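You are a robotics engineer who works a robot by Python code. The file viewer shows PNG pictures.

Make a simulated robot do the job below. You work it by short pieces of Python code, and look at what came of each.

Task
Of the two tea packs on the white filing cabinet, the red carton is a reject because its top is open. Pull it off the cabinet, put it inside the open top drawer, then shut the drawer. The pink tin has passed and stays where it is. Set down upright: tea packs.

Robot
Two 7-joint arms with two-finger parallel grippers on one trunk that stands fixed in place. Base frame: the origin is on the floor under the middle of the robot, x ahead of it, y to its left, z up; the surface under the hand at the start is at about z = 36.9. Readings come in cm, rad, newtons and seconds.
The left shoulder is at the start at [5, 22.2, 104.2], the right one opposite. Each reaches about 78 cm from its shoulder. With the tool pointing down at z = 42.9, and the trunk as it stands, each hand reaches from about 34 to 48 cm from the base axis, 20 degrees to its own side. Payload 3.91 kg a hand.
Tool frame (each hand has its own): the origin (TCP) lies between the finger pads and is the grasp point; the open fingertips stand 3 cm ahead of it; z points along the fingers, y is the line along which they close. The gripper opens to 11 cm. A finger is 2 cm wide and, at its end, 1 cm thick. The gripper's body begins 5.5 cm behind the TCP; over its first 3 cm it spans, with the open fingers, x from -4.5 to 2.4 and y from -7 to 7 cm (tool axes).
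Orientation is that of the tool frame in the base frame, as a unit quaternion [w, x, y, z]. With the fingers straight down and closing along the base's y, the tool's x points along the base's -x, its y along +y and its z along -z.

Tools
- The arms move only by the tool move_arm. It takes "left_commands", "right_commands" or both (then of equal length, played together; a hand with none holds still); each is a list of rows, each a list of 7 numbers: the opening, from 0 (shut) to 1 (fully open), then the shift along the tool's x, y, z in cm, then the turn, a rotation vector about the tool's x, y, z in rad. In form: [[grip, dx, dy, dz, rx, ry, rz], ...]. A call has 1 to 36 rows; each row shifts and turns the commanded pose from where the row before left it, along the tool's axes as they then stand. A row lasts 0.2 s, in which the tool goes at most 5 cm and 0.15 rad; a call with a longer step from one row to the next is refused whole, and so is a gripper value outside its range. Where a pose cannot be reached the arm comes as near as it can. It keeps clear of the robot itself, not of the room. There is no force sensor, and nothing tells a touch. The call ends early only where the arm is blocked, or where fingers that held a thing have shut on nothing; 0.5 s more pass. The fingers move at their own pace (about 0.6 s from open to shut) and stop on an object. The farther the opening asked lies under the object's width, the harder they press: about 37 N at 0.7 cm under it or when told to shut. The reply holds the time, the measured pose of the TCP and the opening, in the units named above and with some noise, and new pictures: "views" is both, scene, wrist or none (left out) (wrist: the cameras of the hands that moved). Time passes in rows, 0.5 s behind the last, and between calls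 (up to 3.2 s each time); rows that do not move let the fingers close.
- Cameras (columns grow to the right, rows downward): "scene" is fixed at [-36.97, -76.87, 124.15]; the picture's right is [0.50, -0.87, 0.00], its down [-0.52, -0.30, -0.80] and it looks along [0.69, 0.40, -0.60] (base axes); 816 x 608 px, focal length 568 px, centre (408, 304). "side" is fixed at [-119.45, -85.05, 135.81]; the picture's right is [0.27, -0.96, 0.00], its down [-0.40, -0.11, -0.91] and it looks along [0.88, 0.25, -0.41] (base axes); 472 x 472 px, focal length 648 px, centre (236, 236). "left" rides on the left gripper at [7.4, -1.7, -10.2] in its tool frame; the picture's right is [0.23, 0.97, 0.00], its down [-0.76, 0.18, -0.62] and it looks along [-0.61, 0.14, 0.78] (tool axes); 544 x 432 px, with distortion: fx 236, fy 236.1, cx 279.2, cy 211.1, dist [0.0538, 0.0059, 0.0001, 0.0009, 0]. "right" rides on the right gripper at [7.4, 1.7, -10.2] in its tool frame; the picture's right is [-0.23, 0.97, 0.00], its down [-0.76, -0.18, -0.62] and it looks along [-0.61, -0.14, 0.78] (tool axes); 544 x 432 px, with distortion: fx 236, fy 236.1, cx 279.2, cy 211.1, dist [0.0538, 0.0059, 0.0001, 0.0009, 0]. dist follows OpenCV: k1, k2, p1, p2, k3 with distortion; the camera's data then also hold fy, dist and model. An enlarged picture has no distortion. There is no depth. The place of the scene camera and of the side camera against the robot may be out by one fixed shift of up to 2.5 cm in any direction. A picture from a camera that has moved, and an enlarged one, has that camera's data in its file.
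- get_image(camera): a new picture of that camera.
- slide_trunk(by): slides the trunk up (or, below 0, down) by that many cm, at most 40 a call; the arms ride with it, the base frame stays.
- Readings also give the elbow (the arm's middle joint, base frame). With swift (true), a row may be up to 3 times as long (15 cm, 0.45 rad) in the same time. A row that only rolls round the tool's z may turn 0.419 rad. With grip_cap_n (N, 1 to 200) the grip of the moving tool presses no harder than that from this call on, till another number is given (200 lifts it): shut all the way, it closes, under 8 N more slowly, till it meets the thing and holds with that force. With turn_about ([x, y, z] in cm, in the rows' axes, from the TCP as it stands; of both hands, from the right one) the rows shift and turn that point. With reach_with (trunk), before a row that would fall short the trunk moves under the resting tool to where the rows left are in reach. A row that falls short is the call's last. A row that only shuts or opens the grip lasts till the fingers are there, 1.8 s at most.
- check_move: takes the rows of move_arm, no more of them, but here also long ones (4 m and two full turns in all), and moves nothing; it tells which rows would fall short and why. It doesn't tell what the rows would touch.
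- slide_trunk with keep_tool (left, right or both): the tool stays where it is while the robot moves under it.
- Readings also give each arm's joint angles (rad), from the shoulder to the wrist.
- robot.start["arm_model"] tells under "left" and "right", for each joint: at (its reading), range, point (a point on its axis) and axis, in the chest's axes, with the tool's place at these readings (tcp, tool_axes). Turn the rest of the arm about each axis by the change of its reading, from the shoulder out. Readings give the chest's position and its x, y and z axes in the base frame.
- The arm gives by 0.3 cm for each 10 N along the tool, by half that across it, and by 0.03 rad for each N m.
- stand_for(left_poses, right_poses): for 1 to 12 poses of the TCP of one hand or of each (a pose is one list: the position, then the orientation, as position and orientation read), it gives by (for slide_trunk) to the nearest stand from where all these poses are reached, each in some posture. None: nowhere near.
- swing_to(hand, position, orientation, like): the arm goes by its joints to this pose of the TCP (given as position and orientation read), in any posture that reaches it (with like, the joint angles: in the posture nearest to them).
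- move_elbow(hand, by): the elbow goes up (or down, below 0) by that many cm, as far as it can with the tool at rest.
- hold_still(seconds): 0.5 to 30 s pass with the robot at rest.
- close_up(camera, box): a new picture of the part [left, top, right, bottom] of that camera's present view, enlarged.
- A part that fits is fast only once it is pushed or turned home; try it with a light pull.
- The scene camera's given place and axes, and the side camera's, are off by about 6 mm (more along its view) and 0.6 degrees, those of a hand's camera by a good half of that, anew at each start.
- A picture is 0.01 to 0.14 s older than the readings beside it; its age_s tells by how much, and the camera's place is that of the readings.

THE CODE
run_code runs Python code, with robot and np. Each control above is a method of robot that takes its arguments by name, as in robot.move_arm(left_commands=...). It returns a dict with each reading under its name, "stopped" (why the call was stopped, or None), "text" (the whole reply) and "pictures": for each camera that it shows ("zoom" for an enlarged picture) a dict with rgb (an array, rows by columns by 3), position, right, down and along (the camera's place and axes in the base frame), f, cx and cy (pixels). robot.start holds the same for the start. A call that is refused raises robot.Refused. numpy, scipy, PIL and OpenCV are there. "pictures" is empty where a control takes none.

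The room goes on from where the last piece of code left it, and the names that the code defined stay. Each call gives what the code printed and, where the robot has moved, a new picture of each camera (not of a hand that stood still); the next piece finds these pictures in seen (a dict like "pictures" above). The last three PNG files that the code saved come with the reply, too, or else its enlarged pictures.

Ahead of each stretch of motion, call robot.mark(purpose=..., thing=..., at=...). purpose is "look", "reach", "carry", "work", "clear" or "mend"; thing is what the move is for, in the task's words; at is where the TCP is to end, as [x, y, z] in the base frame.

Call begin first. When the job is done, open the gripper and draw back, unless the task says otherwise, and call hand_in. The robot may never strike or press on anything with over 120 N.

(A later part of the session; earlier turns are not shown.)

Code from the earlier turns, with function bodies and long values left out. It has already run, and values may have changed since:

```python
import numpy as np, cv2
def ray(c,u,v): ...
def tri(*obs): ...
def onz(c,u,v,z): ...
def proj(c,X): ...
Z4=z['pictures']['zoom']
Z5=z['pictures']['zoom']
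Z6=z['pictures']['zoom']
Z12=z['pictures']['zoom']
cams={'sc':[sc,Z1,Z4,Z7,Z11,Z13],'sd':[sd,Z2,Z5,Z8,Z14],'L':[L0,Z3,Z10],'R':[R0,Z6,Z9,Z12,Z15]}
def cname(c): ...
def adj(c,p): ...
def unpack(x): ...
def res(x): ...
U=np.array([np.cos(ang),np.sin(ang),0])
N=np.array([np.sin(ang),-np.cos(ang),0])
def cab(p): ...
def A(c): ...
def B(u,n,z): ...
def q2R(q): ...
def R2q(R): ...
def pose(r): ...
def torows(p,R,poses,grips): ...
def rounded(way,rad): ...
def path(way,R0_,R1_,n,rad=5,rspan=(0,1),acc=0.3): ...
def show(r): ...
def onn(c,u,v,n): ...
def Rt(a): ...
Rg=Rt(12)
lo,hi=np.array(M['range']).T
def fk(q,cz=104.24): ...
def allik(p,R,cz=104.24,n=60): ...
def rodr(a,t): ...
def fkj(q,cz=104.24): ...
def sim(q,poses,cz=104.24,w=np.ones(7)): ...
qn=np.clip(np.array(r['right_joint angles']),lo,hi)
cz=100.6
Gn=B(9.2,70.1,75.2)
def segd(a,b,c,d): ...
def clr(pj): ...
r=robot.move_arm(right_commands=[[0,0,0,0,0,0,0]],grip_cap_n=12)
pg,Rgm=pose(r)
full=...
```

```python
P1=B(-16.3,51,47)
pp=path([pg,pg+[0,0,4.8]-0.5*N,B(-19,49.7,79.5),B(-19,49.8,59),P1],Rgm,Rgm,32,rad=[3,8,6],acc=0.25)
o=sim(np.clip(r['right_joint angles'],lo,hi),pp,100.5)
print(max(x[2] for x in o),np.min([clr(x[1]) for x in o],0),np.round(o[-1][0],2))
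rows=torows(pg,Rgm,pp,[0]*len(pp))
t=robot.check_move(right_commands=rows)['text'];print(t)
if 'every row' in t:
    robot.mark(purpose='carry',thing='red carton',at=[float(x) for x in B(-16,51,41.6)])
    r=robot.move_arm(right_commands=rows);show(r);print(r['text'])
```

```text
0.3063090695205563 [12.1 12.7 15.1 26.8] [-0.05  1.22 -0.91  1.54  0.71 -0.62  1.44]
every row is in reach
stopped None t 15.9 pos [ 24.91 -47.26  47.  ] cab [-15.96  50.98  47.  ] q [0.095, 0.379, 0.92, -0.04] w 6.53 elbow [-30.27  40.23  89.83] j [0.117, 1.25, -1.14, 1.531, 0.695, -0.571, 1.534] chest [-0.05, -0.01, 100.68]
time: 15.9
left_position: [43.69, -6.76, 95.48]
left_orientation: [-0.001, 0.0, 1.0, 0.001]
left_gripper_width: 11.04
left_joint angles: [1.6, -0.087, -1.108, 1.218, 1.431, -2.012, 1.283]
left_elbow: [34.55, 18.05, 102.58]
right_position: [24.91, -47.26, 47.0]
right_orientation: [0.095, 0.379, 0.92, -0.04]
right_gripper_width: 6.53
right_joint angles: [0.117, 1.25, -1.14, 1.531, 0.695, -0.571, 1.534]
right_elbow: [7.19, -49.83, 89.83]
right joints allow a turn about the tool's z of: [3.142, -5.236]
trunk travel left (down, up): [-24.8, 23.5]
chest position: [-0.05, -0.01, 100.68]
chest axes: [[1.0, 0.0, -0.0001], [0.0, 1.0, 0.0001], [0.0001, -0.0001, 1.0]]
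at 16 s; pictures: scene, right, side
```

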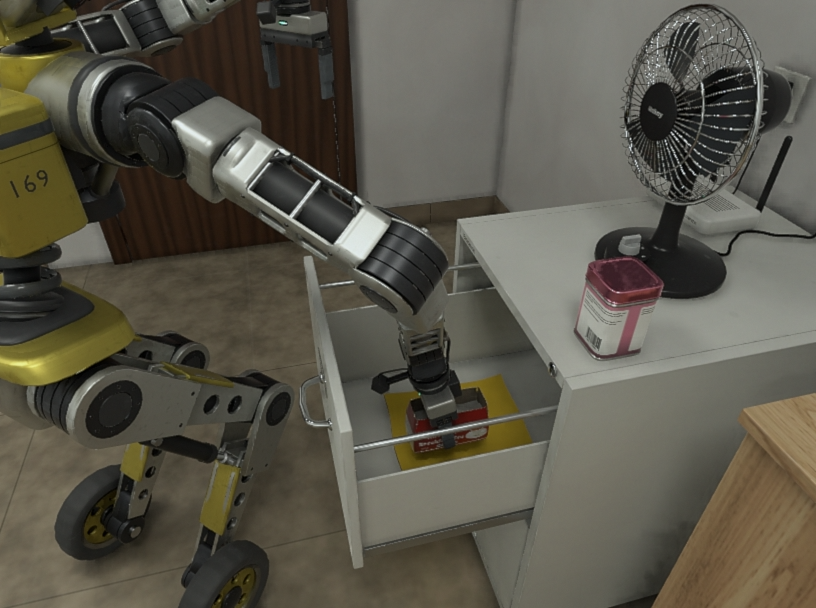

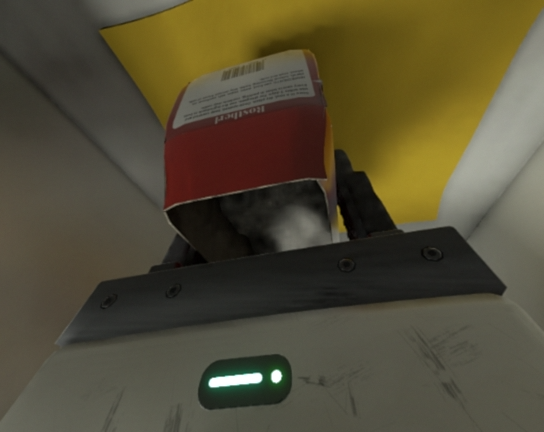

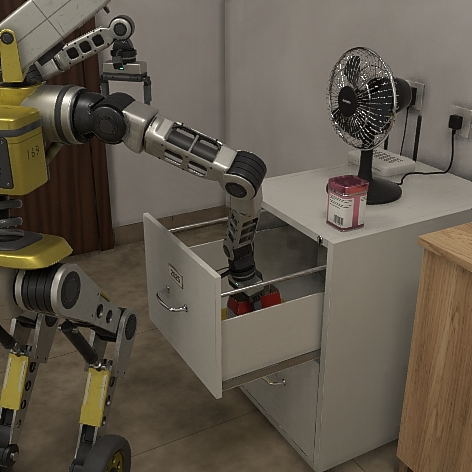

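```python
R1=seen['right']
x,e=tri((R1,100,29),(A(Z6),216,2));print(cab(x),e)
x,e=tri((R1,437,219),(A(Z12),222,154),(A(Z4),512,244),(A(Z5),313,222));print(cab(x),e)
print(cab(onz(R1,100,29,37)),cab(onz(R1,437,219,37)))
q1=np.array(r['right_joint angles']);P2=B(-16.3,51,41.5)
o=sim(q1,path([P1,P2],Rgm,Rgm,6),100.6);q2=o[-1][0];print(np.round(q2,2),clr(o[-1][1]))
for up in (14,18,22):
  for u in (-16.3,-20):
    cz2=100.6+up;Pa=P2+[0,0,up]
    pa=path([Pa,B(-16.3,50,75.5),B(u,26.5,75.5),B(u,26.5,67)],Rgm,Rt(22),20,rad=[6,3.5],rspan=(0.4,1))
    pb=path([B(u,26.5,67),B(u,59.5,67)],Rt(22),Rt(30),14)
    o=sim(q2,pa+pb,cz2);print(up,u)
    for (q_,pj,e),(p,_) in list(zip(o,pa+pb))[3::3]: print(cab(p),np.round(q_,2),cab(pj[3]),round(e,2))
Z21=robot.close_up(camera='scene',box=[350,350,550,500])['pictures']['zoom']
```

```text
[-24.73  43.69  37.62] [0.03, 0.03]
[ 0.8  70.02 37.15] [0.24, 0.2, 0.16, 0.21]
[-25.08  43.79  37.  ] [ 0.95 70.64 37.  ]
[ 0.14  1.08 -1.17  1.28  0.71 -0.49  1.45] [np.float64(10.6), np.float64(11.2), np.float64(17.2), np.float64(27.9)]
14 -16.3
[-16.3   50.7   61.43] [ 0.11  1.27 -1.13  1.56  0.69 -0.58  1.55] [-30.7   40.17 104.14] 0.0
[-16.3   50.21  70.46] [ 0.11  1.55 -1.1   1.89  0.76 -0.65  1.62] [-32.58  40.89 112.25] 0.0
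[-16.3   43.61  75.5 ] [ 0.09  1.73 -1.2   2.24  0.46 -0.74  2.  ] [-33.06  40.37 117.43] 0.0
[-16.3  34.3  75.5] [ 0.01  1.62 -1.39  2.46 -0.02 -1.05  2.35] [-33.22  40.4  114.01] 0.0
[-16.3   26.57  72.94] [-0.13  1.32 -1.52  2.43 -0.34 -1.37  2.46] [-33.25  38.31 105.45] 0.0
[-16.3  26.5  67.4] [-0.13  1.18 -1.52  2.21 -0.37 -1.33  2.49] [-32.45  36.81 101.49] 0.0
[-16.3   28.66  67.  ] [-0.1   1.21 -1.5   2.19 -0.33 -1.27  2.48] [-32.38  37.48 102.33] 0.0
[-16.3   36.99  67.  ] [ 0.01  1.34 -1.43  2.12 -0.19 -1.08  2.41] [-32.31  39.5  105.94] 0.0
[-16.3   46.01  67.  ] [ 0.13  1.41 -1.36  1.96 -0.02 -0.87  2.28] [-32.05  40.5  107.98] 0.0
[-16.3   54.92  67.  ] [ 0.24  1.4  -1.3   1.73  0.17 -0.69  2.06] [-31.31  41.12 107.86] 0.0
[-16.3  59.5  67. ] [ 0.31  1.36 -1.29  1.58  0.29 -0.61  1.91] [-30.56  41.5  107.08] 0.0
14 -20
[-16.3   50.7   61.47] [ 0.11  1.27 -1.13  1.56  0.69 -0.58  1.55] [-30.71  40.17 104.17] 0.0
[-16.31  50.19  70.55] [ 0.11  1.55 -1.1   1.89  0.76 -0.65  1.62] [-32.59  40.89 112.34] 0.0
[-17.32  43.54  75.5 ] [ 0.09  1.75 -1.23  2.24  0.43 -0.7   2.02] [-33.09  40.24 118.11] 0.0
[-18.77  34.29  75.5 ] [ 0.01  1.68 -1.48  2.44 -0.12 -0.97  2.43] [-33.35  40.25 115.83] 0.0
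[-19.99  26.58  72.97] [-0.13  1.41 -1.64  2.4  -0.45 -1.29  2.58] [-33.66  38.89 107.97] 0.0
[-20.    26.5   67.41] [-0.12  1.25 -1.63  2.18 -0.45 -1.27  2.61] [-32.97  37.53 103.43] 0.0
[-20.    28.66  67.  ] [-0.09  1.28 -1.61  2.16 -0.42 -1.21  2.6 ] [-32.89  38.09 104.26] 0.0
[-20.    36.99  67.  ] [ 0.02  1.41 -1.53  2.09 -0.29 -1.01  2.54] [-32.79  39.76 107.88] 0.0
[-20.    46.01  67.  ] [ 0.14  1.47 -1.46  1.94 -0.13 -0.79  2.41] [-32.57  40.49 109.79] 0.0
[-20.    54.92  67.  ] [ 0.25  1.46 -1.39  1.71  0.07 -0.6   2.19] [-31.97  40.98 109.48] 0.0
[-20.   59.5  67. ] [ 0.32  1.42 -1.38  1.56  0.21 -0.51  2.03] [-31.3   41.34 108.57] 0.0
18 -16.3
[-16.3   50.66  64.94] [ 0.11  1.25 -1.14  1.54  0.68 -0.57  1.55] [-30.55  40.08 107.73] 0.0
[-16.3   49.36  73.06] [ 0.09  1.51 -1.11  1.87  0.69 -0.65  1.67] [-32.47  40.84 115.1 ] 0.0
[-16.3   41.62  75.5 ] [ 0.01  1.59 -1.19  2.17  0.31 -0.78  2.09] [-32.94  40.64 117.3 ] 0.0
[-16.3   33.08  75.5 ] [-0.12  1.47 -1.31  2.34 -0.09 -1.07  2.36] [-33.25  39.79 113.63] 0.0
[-16.3   26.52  72.45] [-0.22  1.22 -1.4   2.26 -0.34 -1.29  2.44] [-33.33  36.64 106.69] 0.0
[-16.3   26.5   67.37] [-0.22  1.09 -1.41  2.05 -0.38 -1.24  2.46] [-32.48  34.88 103.26] 0.0
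[-16.3   28.66  67.  ] [-0.19  1.11 -1.39  2.03 -0.35 -1.19  2.45] [-32.37  35.6  103.88] 0.0
[-16.3   36.99  67.  ] [-0.08  1.23 -1.33  1.96 -0.21 -1.02  2.39] [-32.09  38.05 106.74] 0.0
[-16.3   46.01  67.  ] [ 0.04  1.29 -1.27  1.81 -0.06 -0.83  2.27] [-31.53  39.55 108.41] 0.0
[-16.3   54.92  67.  ] [ 0.17  1.27 -1.25  1.58  0.12 -0.65  2.07] [-30.39  40.51 108.29] 0.0
[-16.3  59.5  67. ] [ 0.26  1.24 -1.25  1.42  0.23 -0.56  1.92] [-29.33  41.02 107.6 ] 0.0
18 -20
[-16.3   50.66  64.98] [ 0.11  1.25 -1.13  1.54  0.68 -0.58  1.55] [-30.57  40.08 107.76] 0.0
[-16.43  49.32  73.13] [ 0.09  1.52 -1.11  1.88  0.69 -0.65  1.67] [-32.5   40.83 115.25] 0.0
[-17.63  41.58  75.5 ] [-0.01  1.62 -1.22  2.17  0.26 -0.73  2.13] [-33.    40.62 118.15] 0.0
[-18.96  33.09  75.5 ] [-0.14  1.53 -1.37  2.32 -0.18 -1.    2.45] [-33.4   39.99 115.41] 0.0
[-20.    26.52  72.49] [-0.25  1.3  -1.47  2.23 -0.43 -1.22  2.56] [-33.9   37.28 108.88] 0.0
[-20.    26.5   67.37] [-0.24  1.15 -1.47  2.02 -0.46 -1.18  2.57] [-33.23  35.5  105.02] 0.0
[-20.    28.66  67.  ] [-0.21  1.18 -1.45  2.   -0.43 -1.14  2.57] [-33.1   36.15 105.63] 0.0
[-20.    36.99  67.  ] [-0.11  1.29 -1.39  1.93 -0.31 -0.96  2.51] [-32.74  38.37 108.48] 0.0
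[-20.    46.01  67.  ] [ 0.01  1.34 -1.33  1.78 -0.16 -0.76  2.4 ] [-32.19  39.66 110.05] 0.0
[-20.    54.92  67.  ] [ 0.15  1.33 -1.3   1.55  0.02 -0.57  2.19] [-31.18  40.47 109.73] 0.0
[-20.   59.5  67. ] [ 0.24  1.29 -1.31  1.4   0.15 -0.47  2.04] [-30.19  40.95 108.91] 0.0
22 -16.3
[-16.3   50.59  68.46] [ 0.11  1.24 -1.14  1.52  0.68 -0.57  1.55] [-30.42  39.98 111.31] 0.0
[-16.3   47.35  74.84] [ 0.04  1.45 -1.11  1.86  0.57 -0.65  1.76] [-32.36  40.57 117.24] 0.0
[-16.3   39.66  75.5 ] [-0.09  1.45 -1.16  2.08  0.19 -0.81  2.13] [-32.91  40.   117.09] 0.0
[-16.3   31.87  75.5 ] [-0.22  1.33 -1.24  2.2  -0.14 -1.06  2.34] [-33.43  38.22 113.68] 0.0
[-16.3   26.5   71.97] [-0.3   1.11 -1.3   2.08 -0.35 -1.2   2.41] [-33.33  34.54 108.08] 0.0
[-16.3   26.5   67.34] [-0.28  0.98 -1.31  1.88 -0.4  -1.14  2.43] [-32.3   32.64 105.05] 0.0
[-16.3   28.66  67.  ] [-0.25  1.01 -1.29  1.86 -0.37 -1.1   2.42] [-32.16  33.39 105.48] 0.0
[-16.3   36.99  67.  ] [-0.15  1.11 -1.24  1.79 -0.24 -0.95  2.36] [-31.74  36.14 107.65] 0.0
[-16.3   46.01  67.  ] [-0.02  1.16 -1.2   1.64 -0.1  -0.77  2.24] [-30.85  38.06 108.9 ] 0.0
[-16.3   54.92  67.  ] [ 0.13  1.14 -1.2   1.4   0.07 -0.59  2.05] [-29.18  39.43 108.7 ] 0.0
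[-16.3  59.5  67. ] [ 0.23  1.1  -1.22  1.24  0.18 -0.5   1.92] [-27.71  40.15 108.08] 0.0
22 -20
[-16.3   50.58  68.49] [ 0.11  1.24 -1.14  1.52  0.68 -0.57  1.55] [-30.43  39.99 111.34] 0.0
[-16.73  47.3   74.88] [ 0.03  1.46 -1.12  1.86  0.56 -0.64  1.77] [-32.44  40.56 117.52] 0.0
[-17.93  39.64  75.5 ] [-0.11  1.48 -1.18  2.07  0.14 -0.76  2.18] [-33.07  40.07 118.06] 0.0
[-19.15  31.89  75.5 ] [-0.26  1.39 -1.27  2.18 -0.22 -1.    2.44] [-33.78  38.56 115.41] 0.0
[-20.    26.5   72.01] [-0.35  1.18 -1.33  2.06 -0.43 -1.13  2.52] [-34.16  35.09 110.03] 0.0
[-20.    26.5   67.34] [-0.33  1.04 -1.33  1.85 -0.47 -1.08  2.53] [-33.33  33.07 106.66] 0.0
[-20.    28.66  67.  ] [-0.3   1.07 -1.32  1.83 -0.45 -1.04  2.53] [-33.16  33.77 107.07] 0.0
[-20.    36.99  67.  ] [-0.2   1.16 -1.27  1.76 -0.33 -0.89  2.47] [-32.64  36.37 109.2 ] 0.0
[-20.    46.01  67.  ] [-0.07  1.21 -1.23  1.61 -0.19 -0.7   2.36] [-31.77  38.13 110.33] 0.0
[-20.    54.92  67.  ] [ 0.09  1.19 -1.23  1.37 -0.02 -0.51  2.18] [-30.18  39.36 109.89] 0.0
[-20.   59.5  67. ] [ 0.2   1.15 -1.26  1.21  0.1  -0.41  2.04] [-28.74  40.07 109.12] 0.0
at 16 s; pictures: 051_zoom.png
```

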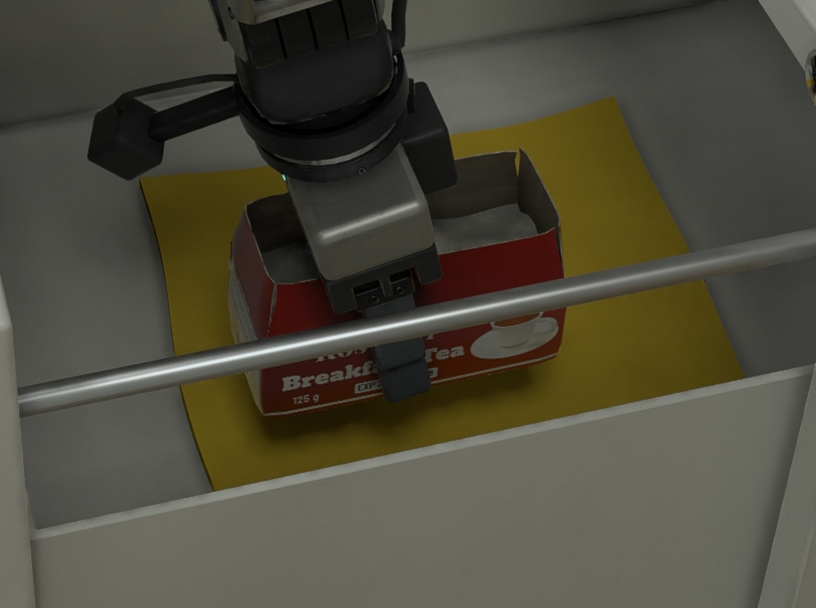

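```python
P2=B(-16.3,51,41.55)
pp=path([P1,P2],Rgm,Rgm,7,acc=0.5)
robot.mark(purpose='carry',thing='red carton',at=[float(x) for x in P2])
r=robot.move_arm(right_commands=torows(P1,Rgm,pp,[0]*7));show(r)
Z22=robot.close_up(camera='right',box=[100,0,400,240])['pictures']['zoom']
Z23=robot.close_up(camera='scene',box=[350,350,550,500])['pictures']['zoom']
```

```text
stopped None t 17.7 pos [ 24.77 -47.4   41.54] cab [-16.16  50.98  41.54] q [0.095, 0.379, 0.92, -0.04] w 6.53 elbow [-28.11  38.8   84.91] j [0.131, 1.073, -1.157, 1.279, 0.707, -0.494, 1.445] chest [-0.05, -0.01, 100.68]
at 18 s; pictures: scene, right, side, 053_zoom.png, 054_zoom.png
```

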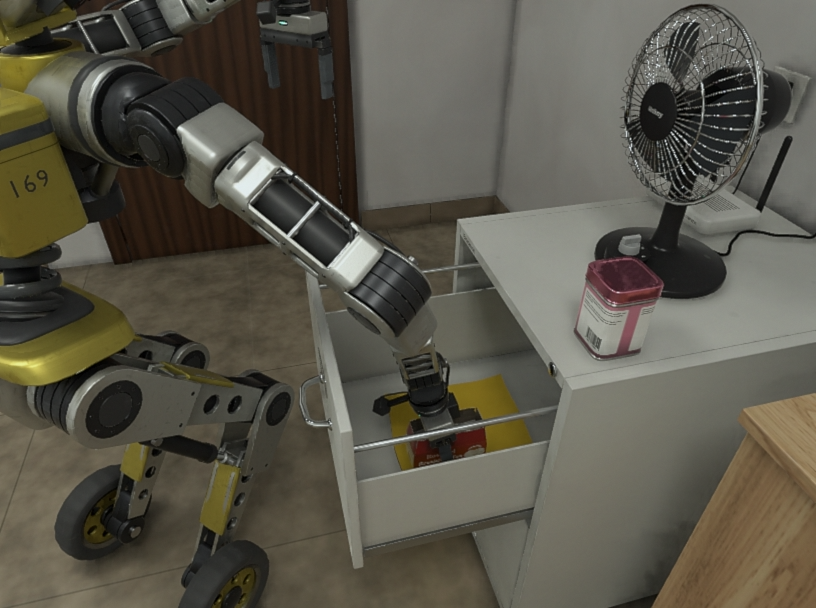

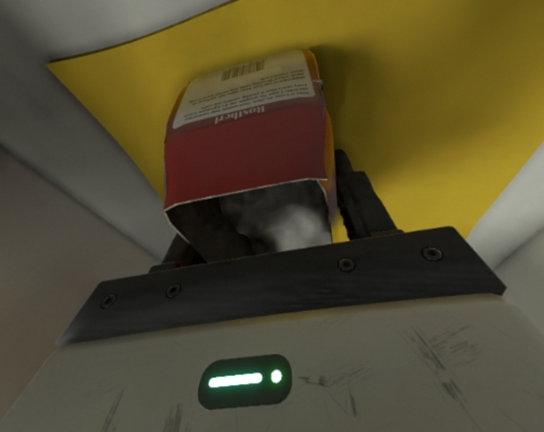

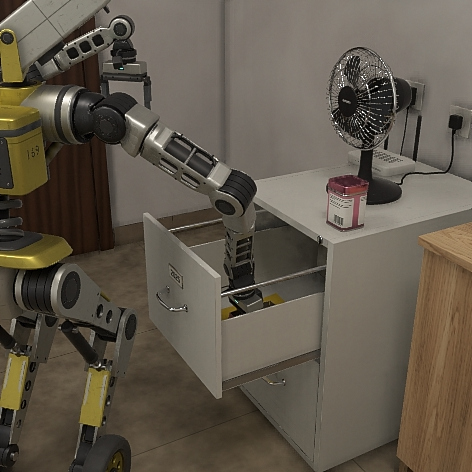

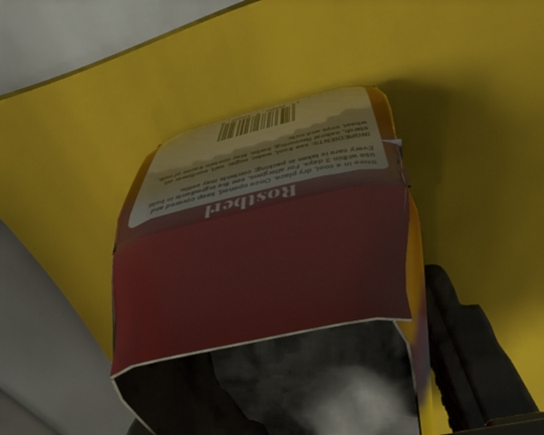

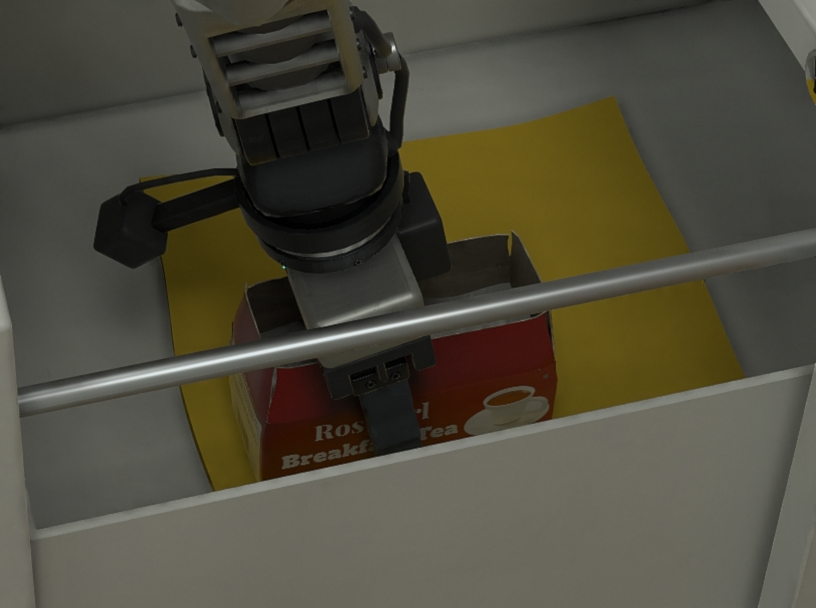

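```python
robot.mark(purpose='clear',thing='red carton',at=[float(x) for x in P2+[0,0,18]])
r=robot.move_arm(right_commands=[[0.85,0,0,0,0,0,0]]);show(r)
if r['right_gripper_width']>8.8:
    r=robot.slide_trunk(by=18);show(r)
```

```text
stopped None t 18.3 pos [ 24.77 -47.4   41.54] cab [-16.16  50.98  41.54] q [0.095, 0.379, 0.92, -0.039] w 9.3 elbow [-28.11  38.8   84.91] j [0.131, 1.073, -1.157, 1.279, 0.707, -0.492, 1.445] chest [-0.05, -0.0, 100.69]
stopped None t 21.1 pos [ 24.88 -47.41  59.53] cab [-16.09  51.07  59.53] q [0.095, 0.379, 0.919, -0.039] w 9.3 elbow [-28.14  39.48 103.1 ] j [0.14, 1.077, -1.171, 1.283, 0.705, -0.49, 1.454] chest [-0.13, -0.07, 118.58]
at 21 s; pictures: scene, right, left, side
```

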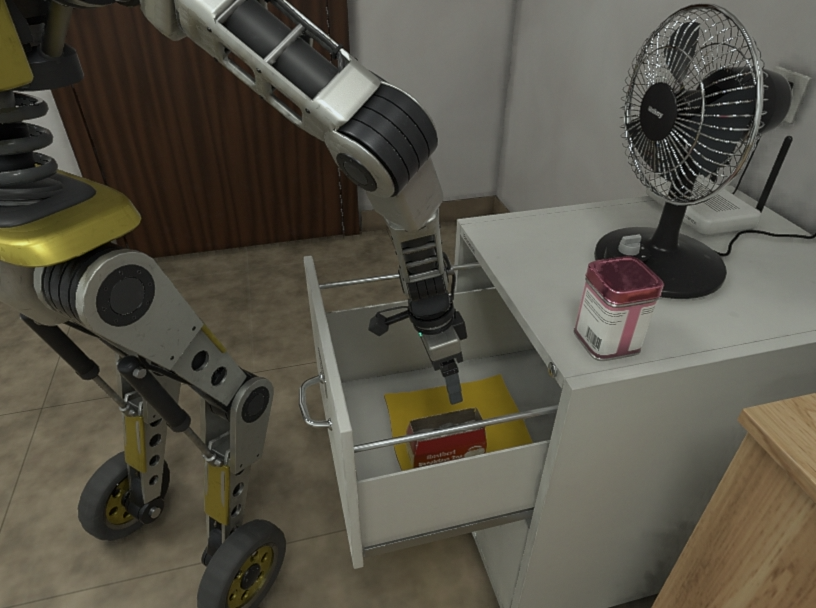

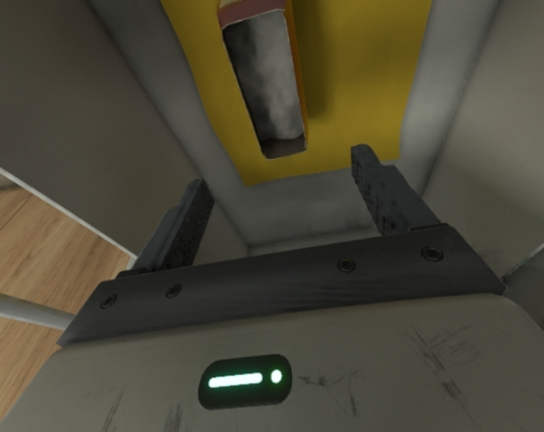

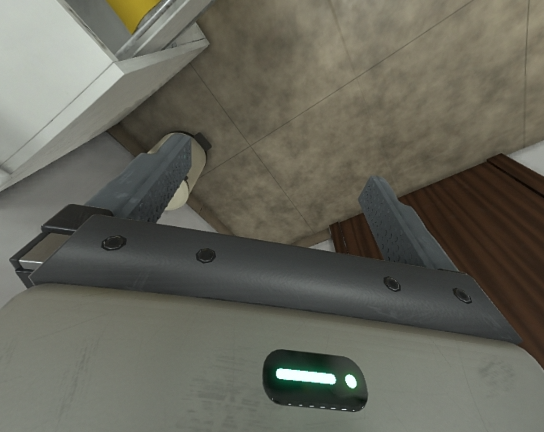

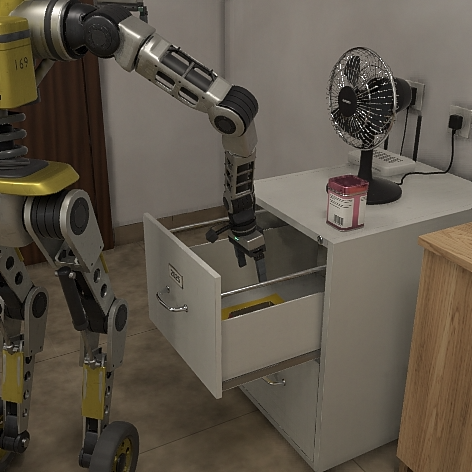

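```python
def onu(c,u,v,uu):
    p,d=ray(c,u,v);return p+d*(uu-p@U)/(d@U)
print('lower handle base',cab(onu(A(Z5),330,413,-17.5)),'upper',cab(onu(A(Z5),120,254,-17.5)))
Pa,Ra=pose(r);Rp=Rt(20);Pp=B(-18.5,27,67)
pa=path([Pa,B(-16.5,50,75),B(-18.5,26.3,75),Pp],Ra,Rp,17,rad=[11,3.5],rspan=(0.3,1),acc=0.25)
pb=path([Pp,B(-18.5,60,67)],Rp,Rp,18)
gr=list(np.interp(np.arange(17),[0,2,9,16],[0.85,0.85,0.13,0.13]))
t=robot.check_move(right_commands=torows(Pa,Ra,pa+pb,gr+[0.13]*18))['text'];print(t)
o=sim(r['right_joint angles'],pa+pb,118.6);print(max(x[2] for x in o),np.round(np.max([x[0] for x in o],0),2))
print([tuple(float(v) for v in cab(p)[1:]) for p,_ in pa])
if 'every row' in t:
    robot.mark(purpose='reach',thing='top drawer',at=[float(x) for x in Pp])
    r=robot.move_arm(right_commands=torows(Pa,Ra,pa,gr));show(r)
```

```text
lower handle base [-17.5   61.33  19.1 ] upper [-17.5   31.54  52.67]
every row is in reach
0.0038564210920136524 [ 0.37  1.59 -1.12  2.34  0.78 -0.44  2.5 ]
[(51.03, 60.08), (50.92, 61.67), (50.75, 64.07), (50.33, 66.93), (49.3, 69.76), (47.53, 72.17), (45.05, 73.84), (42.19, 74.73), (39.2, 74.99), (36.19, 75.0), (33.19, 75.0), (30.18, 75.0), (27.36, 74.23), (26.6, 71.53), (26.81, 69.13), (26.95, 67.55), (27.0, 67.0)]
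stopped None t 24.9 pos [  6.17 -31.98  66.93] cab [-18.33  26.92  66.93] q [0.161, 0.375, 0.911, -0.066] w 4.48 elbow [-33.12  35.27 104.52] j [-0.255, 1.134, -1.391, 2.025, -0.389, -1.147, 2.496] chest [-0.13, -0.07, 118.56]
at 25 s; pictures: scene, right, side
```

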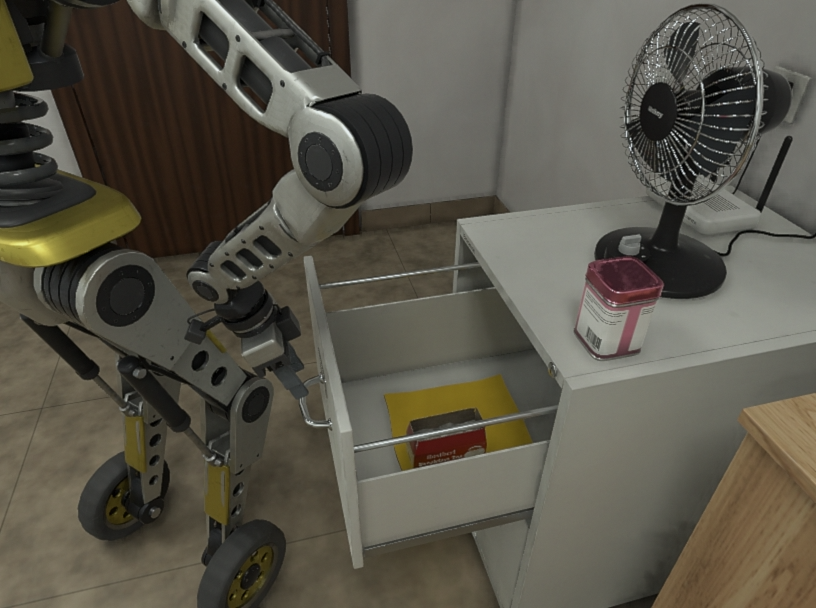

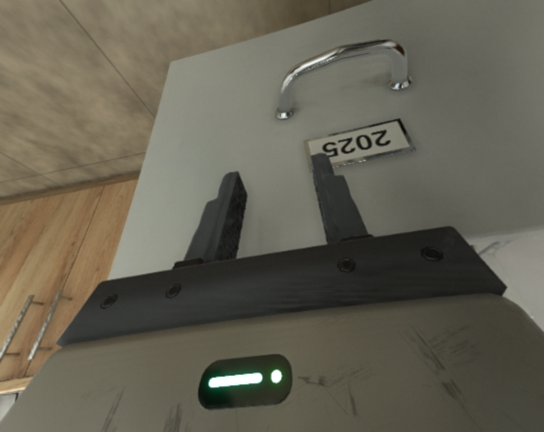

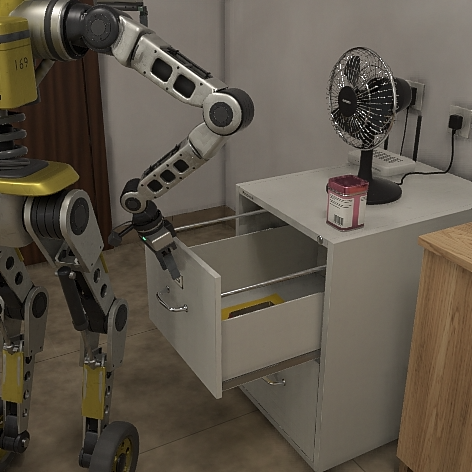

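```python
steps=np.array([0.7,1.1,1.0,0.9,1.2,1.7,2.1,2.3,2.3,2.3,2.3,2.3,2.3,2.2,2.0,1.7,1.4,1.1,0.8,0.5,0.3])
Pe=B(-18.5,59.6,67);f=np.cumsum(steps)/steps.sum();print(steps.sum())
pb=[(Pp+(Pe-Pp)*x,Rp) for x in f]
rows=torows(Pp,Rp,pb,[0.41]*len(pb))
t=robot.check_move(right_commands=rows)['text'];print(t)
if 'every row' in t:
    robot.mark(purpose='work',thing='top drawer',at=[float(x) for x in Pe])
    r=robot.move_arm(right_commands=rows);show(r);print(r['text'])
    Z24=robot.close_up(camera='side',box=[220,170,360,330])['pictures']['zoom']
    Z25=robot.close_up(camera='scene',box=[440,280,640,460])['pictures']['zoom']
```

```text
32.5
every row is in reach
stopped None t 31.1 pos [ 29.33 -55.05  67.1 ] cab [-18.37  59.61  67.1 ] q [0.161, 0.375, 0.911, -0.066] w 4.48 elbow [-29.24  42.15 108.93] j [0.367, 1.288, -1.356, 1.353, 0.747, -0.44, 1.484] chest [-0.13, -0.07, 118.6]
time: 31.1
left_position: [43.76, -6.63, 113.45]
left_orientation: [-0.001, 0.0, 1.0, 0.001]
left_gripper_width: 11.04
left_joint angles: [1.604, -0.087, -1.112, 1.216, 1.436, -2.009, 1.283]
left_elbow: [34.33, 17.78, 120.34]
right_position: [29.33, -55.05, 67.1]
right_orientation: [0.161, 0.375, 0.911, -0.066]
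right_gripper_width: 4.48
right_joint angles: [0.367, 1.288, -1.356, 1.353, 0.747, -0.44, 1.484]
right_elbow: [9.28, -50.45, 108.93]
right joints allow a turn about the tool's z of: [4.538, -5.236]
trunk travel left (down, up): [-42.8, 5.5]
chest position: [-0.13, -0.07, 118.6]
chest axes: [[1.0, 0.0, 0.0], [0.0, 1.0, 0.0], [0.0, 0.0, 1.0]]
at 31 s; pictures: scene, right, side, 064_zoom.png, 065_zoom.png
```

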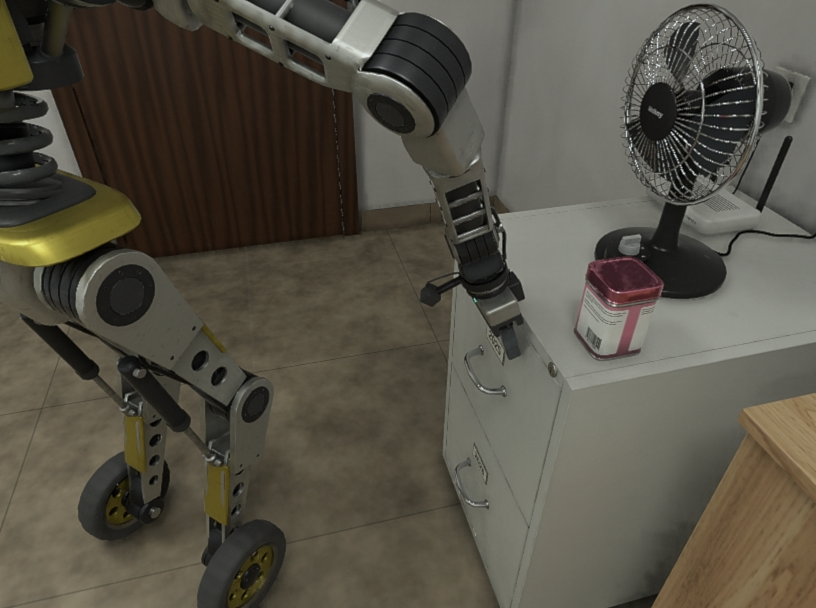

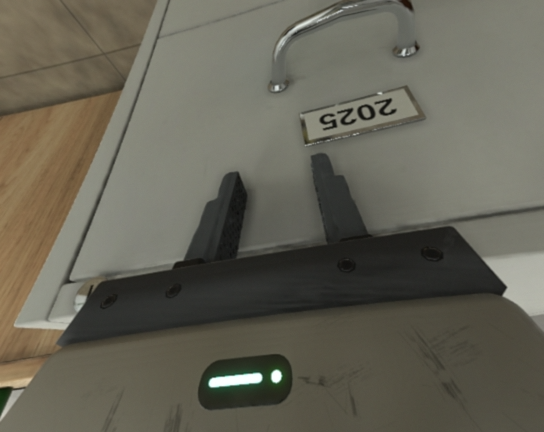

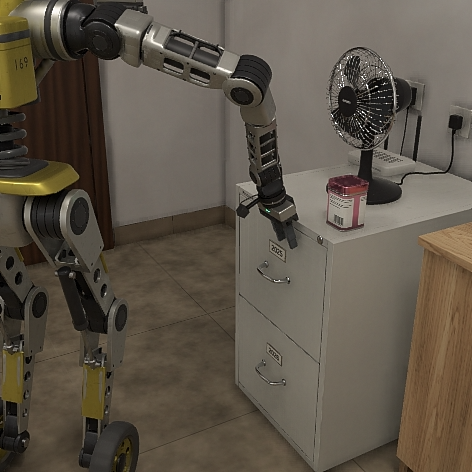

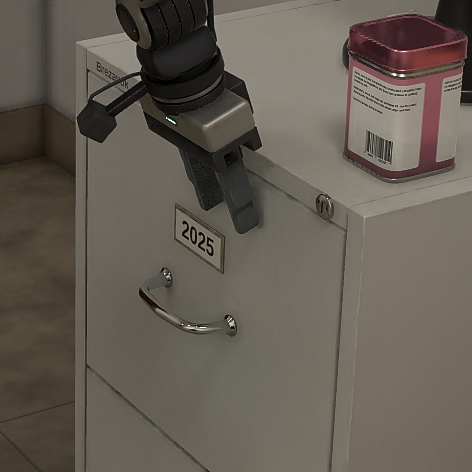

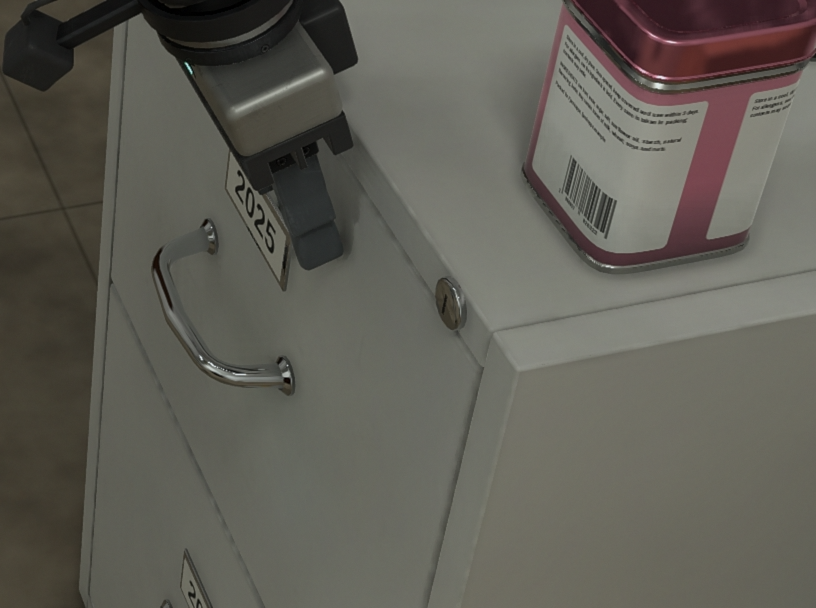

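```python
cams['sd'].append(Z24);cams['sc'].append(Z25)
print('upper handle',cab(onu(A(Z24),230,326,-17.5)),cab(tri((A(Z24),230,326),(A(Z25),285,375))[0]))
Z26=robot.close_up(camera='scene',box=[440,340,580,560])['pictures']['zoom']
Z27=robot.close_up(camera='right',box=[40,0,260,170])['pictures']['zoom']
Z28=robot.close_up(camera='side',box=[260,315,340,395])['pictures']['zoom']
```

```text
upper handle [-17.5   61.58  52.39] [-17.37  61.65  52.32]
at 31 s; pictures: 067_zoom.png, 068_zoom.png, 069_zoom.png
```

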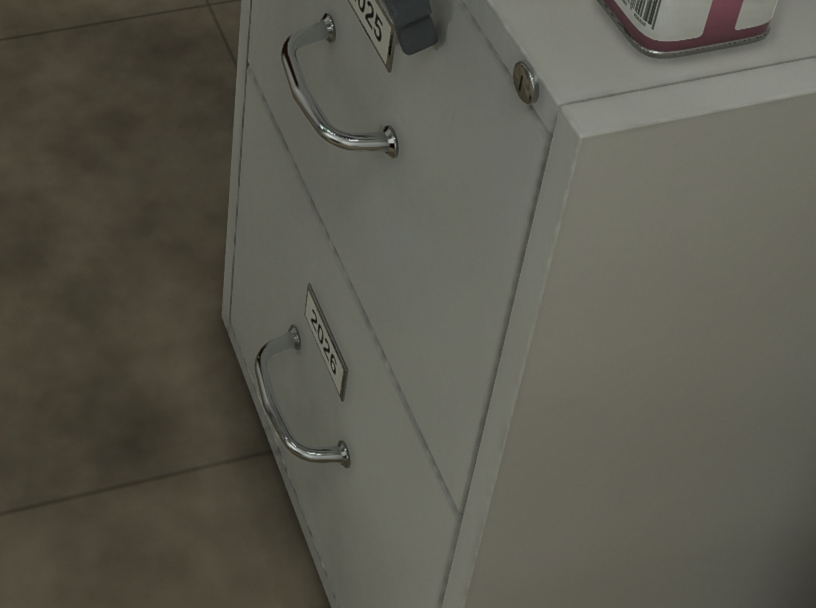

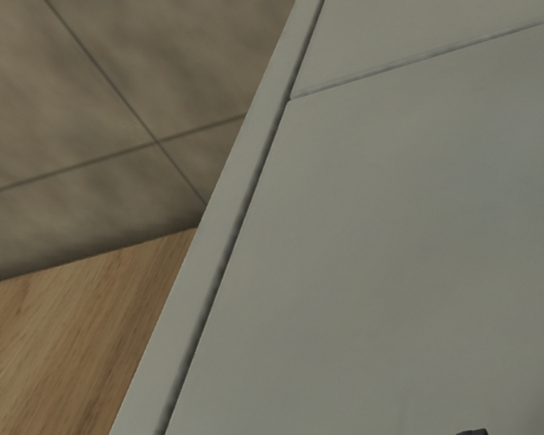

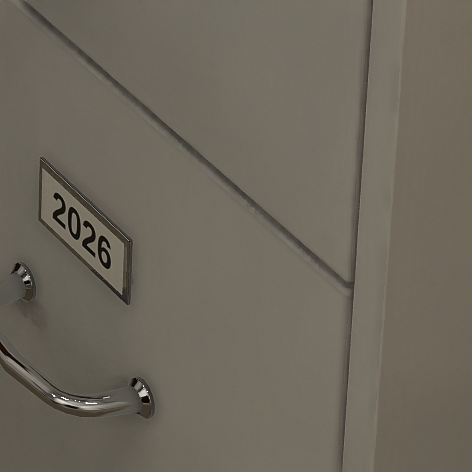

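```python
Pf=B(-18.5,45,76)
pc=path([Pe,Pf],Rp,Rp,8,acc=0.4)
rows=torows(Pe,Rp,pc,[0.41,0.41,1,1,1,1,1,1])
t=robot.check_move(right_commands=rows)['text'];print(t)
if 'every row' in t:
    robot.mark(purpose='clear',thing='top drawer',at=[float(x) for x in Pf])
    r=robot.move_arm(right_commands=rows);show(r)
    Z29=robot.close_up(camera='side',box=[220,150,420,400])['pictures']['zoom']
```

```text
every row is in reach
stopped None t 33.1 pos [ 18.87 -44.67  76.09] cab [-18.38  44.87  76.09] q [0.161, 0.375, 0.911, -0.066] w 11.01 elbow [-33.    40.42 119.19] j [0.133, 1.641, -1.358, 2.133, 0.134, -0.744, 2.213] chest [-0.13, -0.07, 118.6]
at 33 s; pictures: scene, right, side, 072_zoom.png
```

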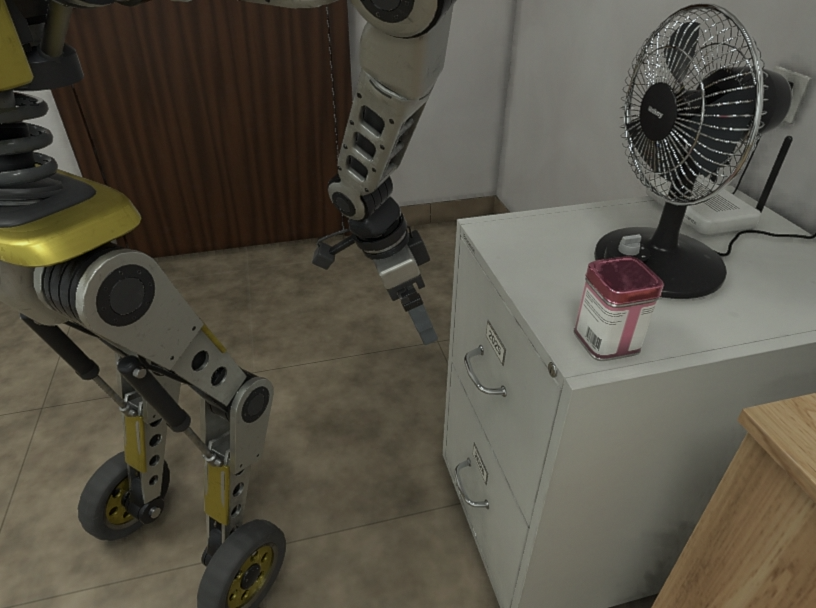

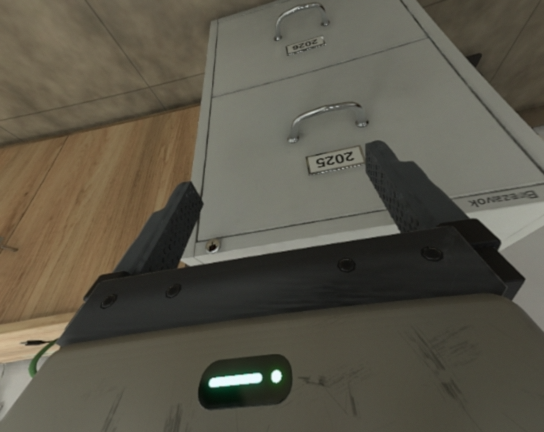

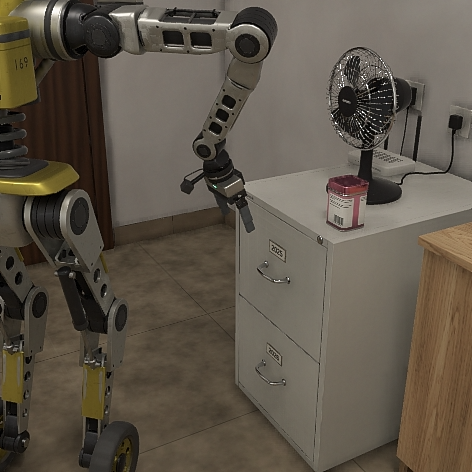

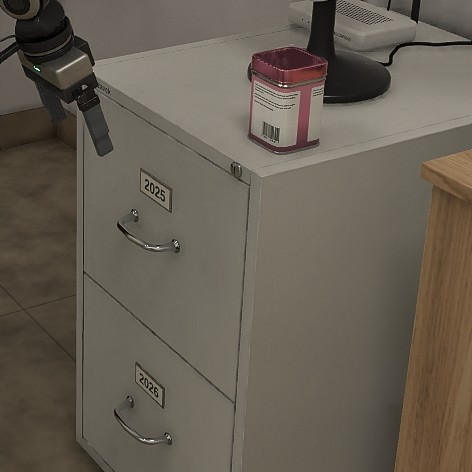

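Request:
hand_in()

```text
Handed in.
```

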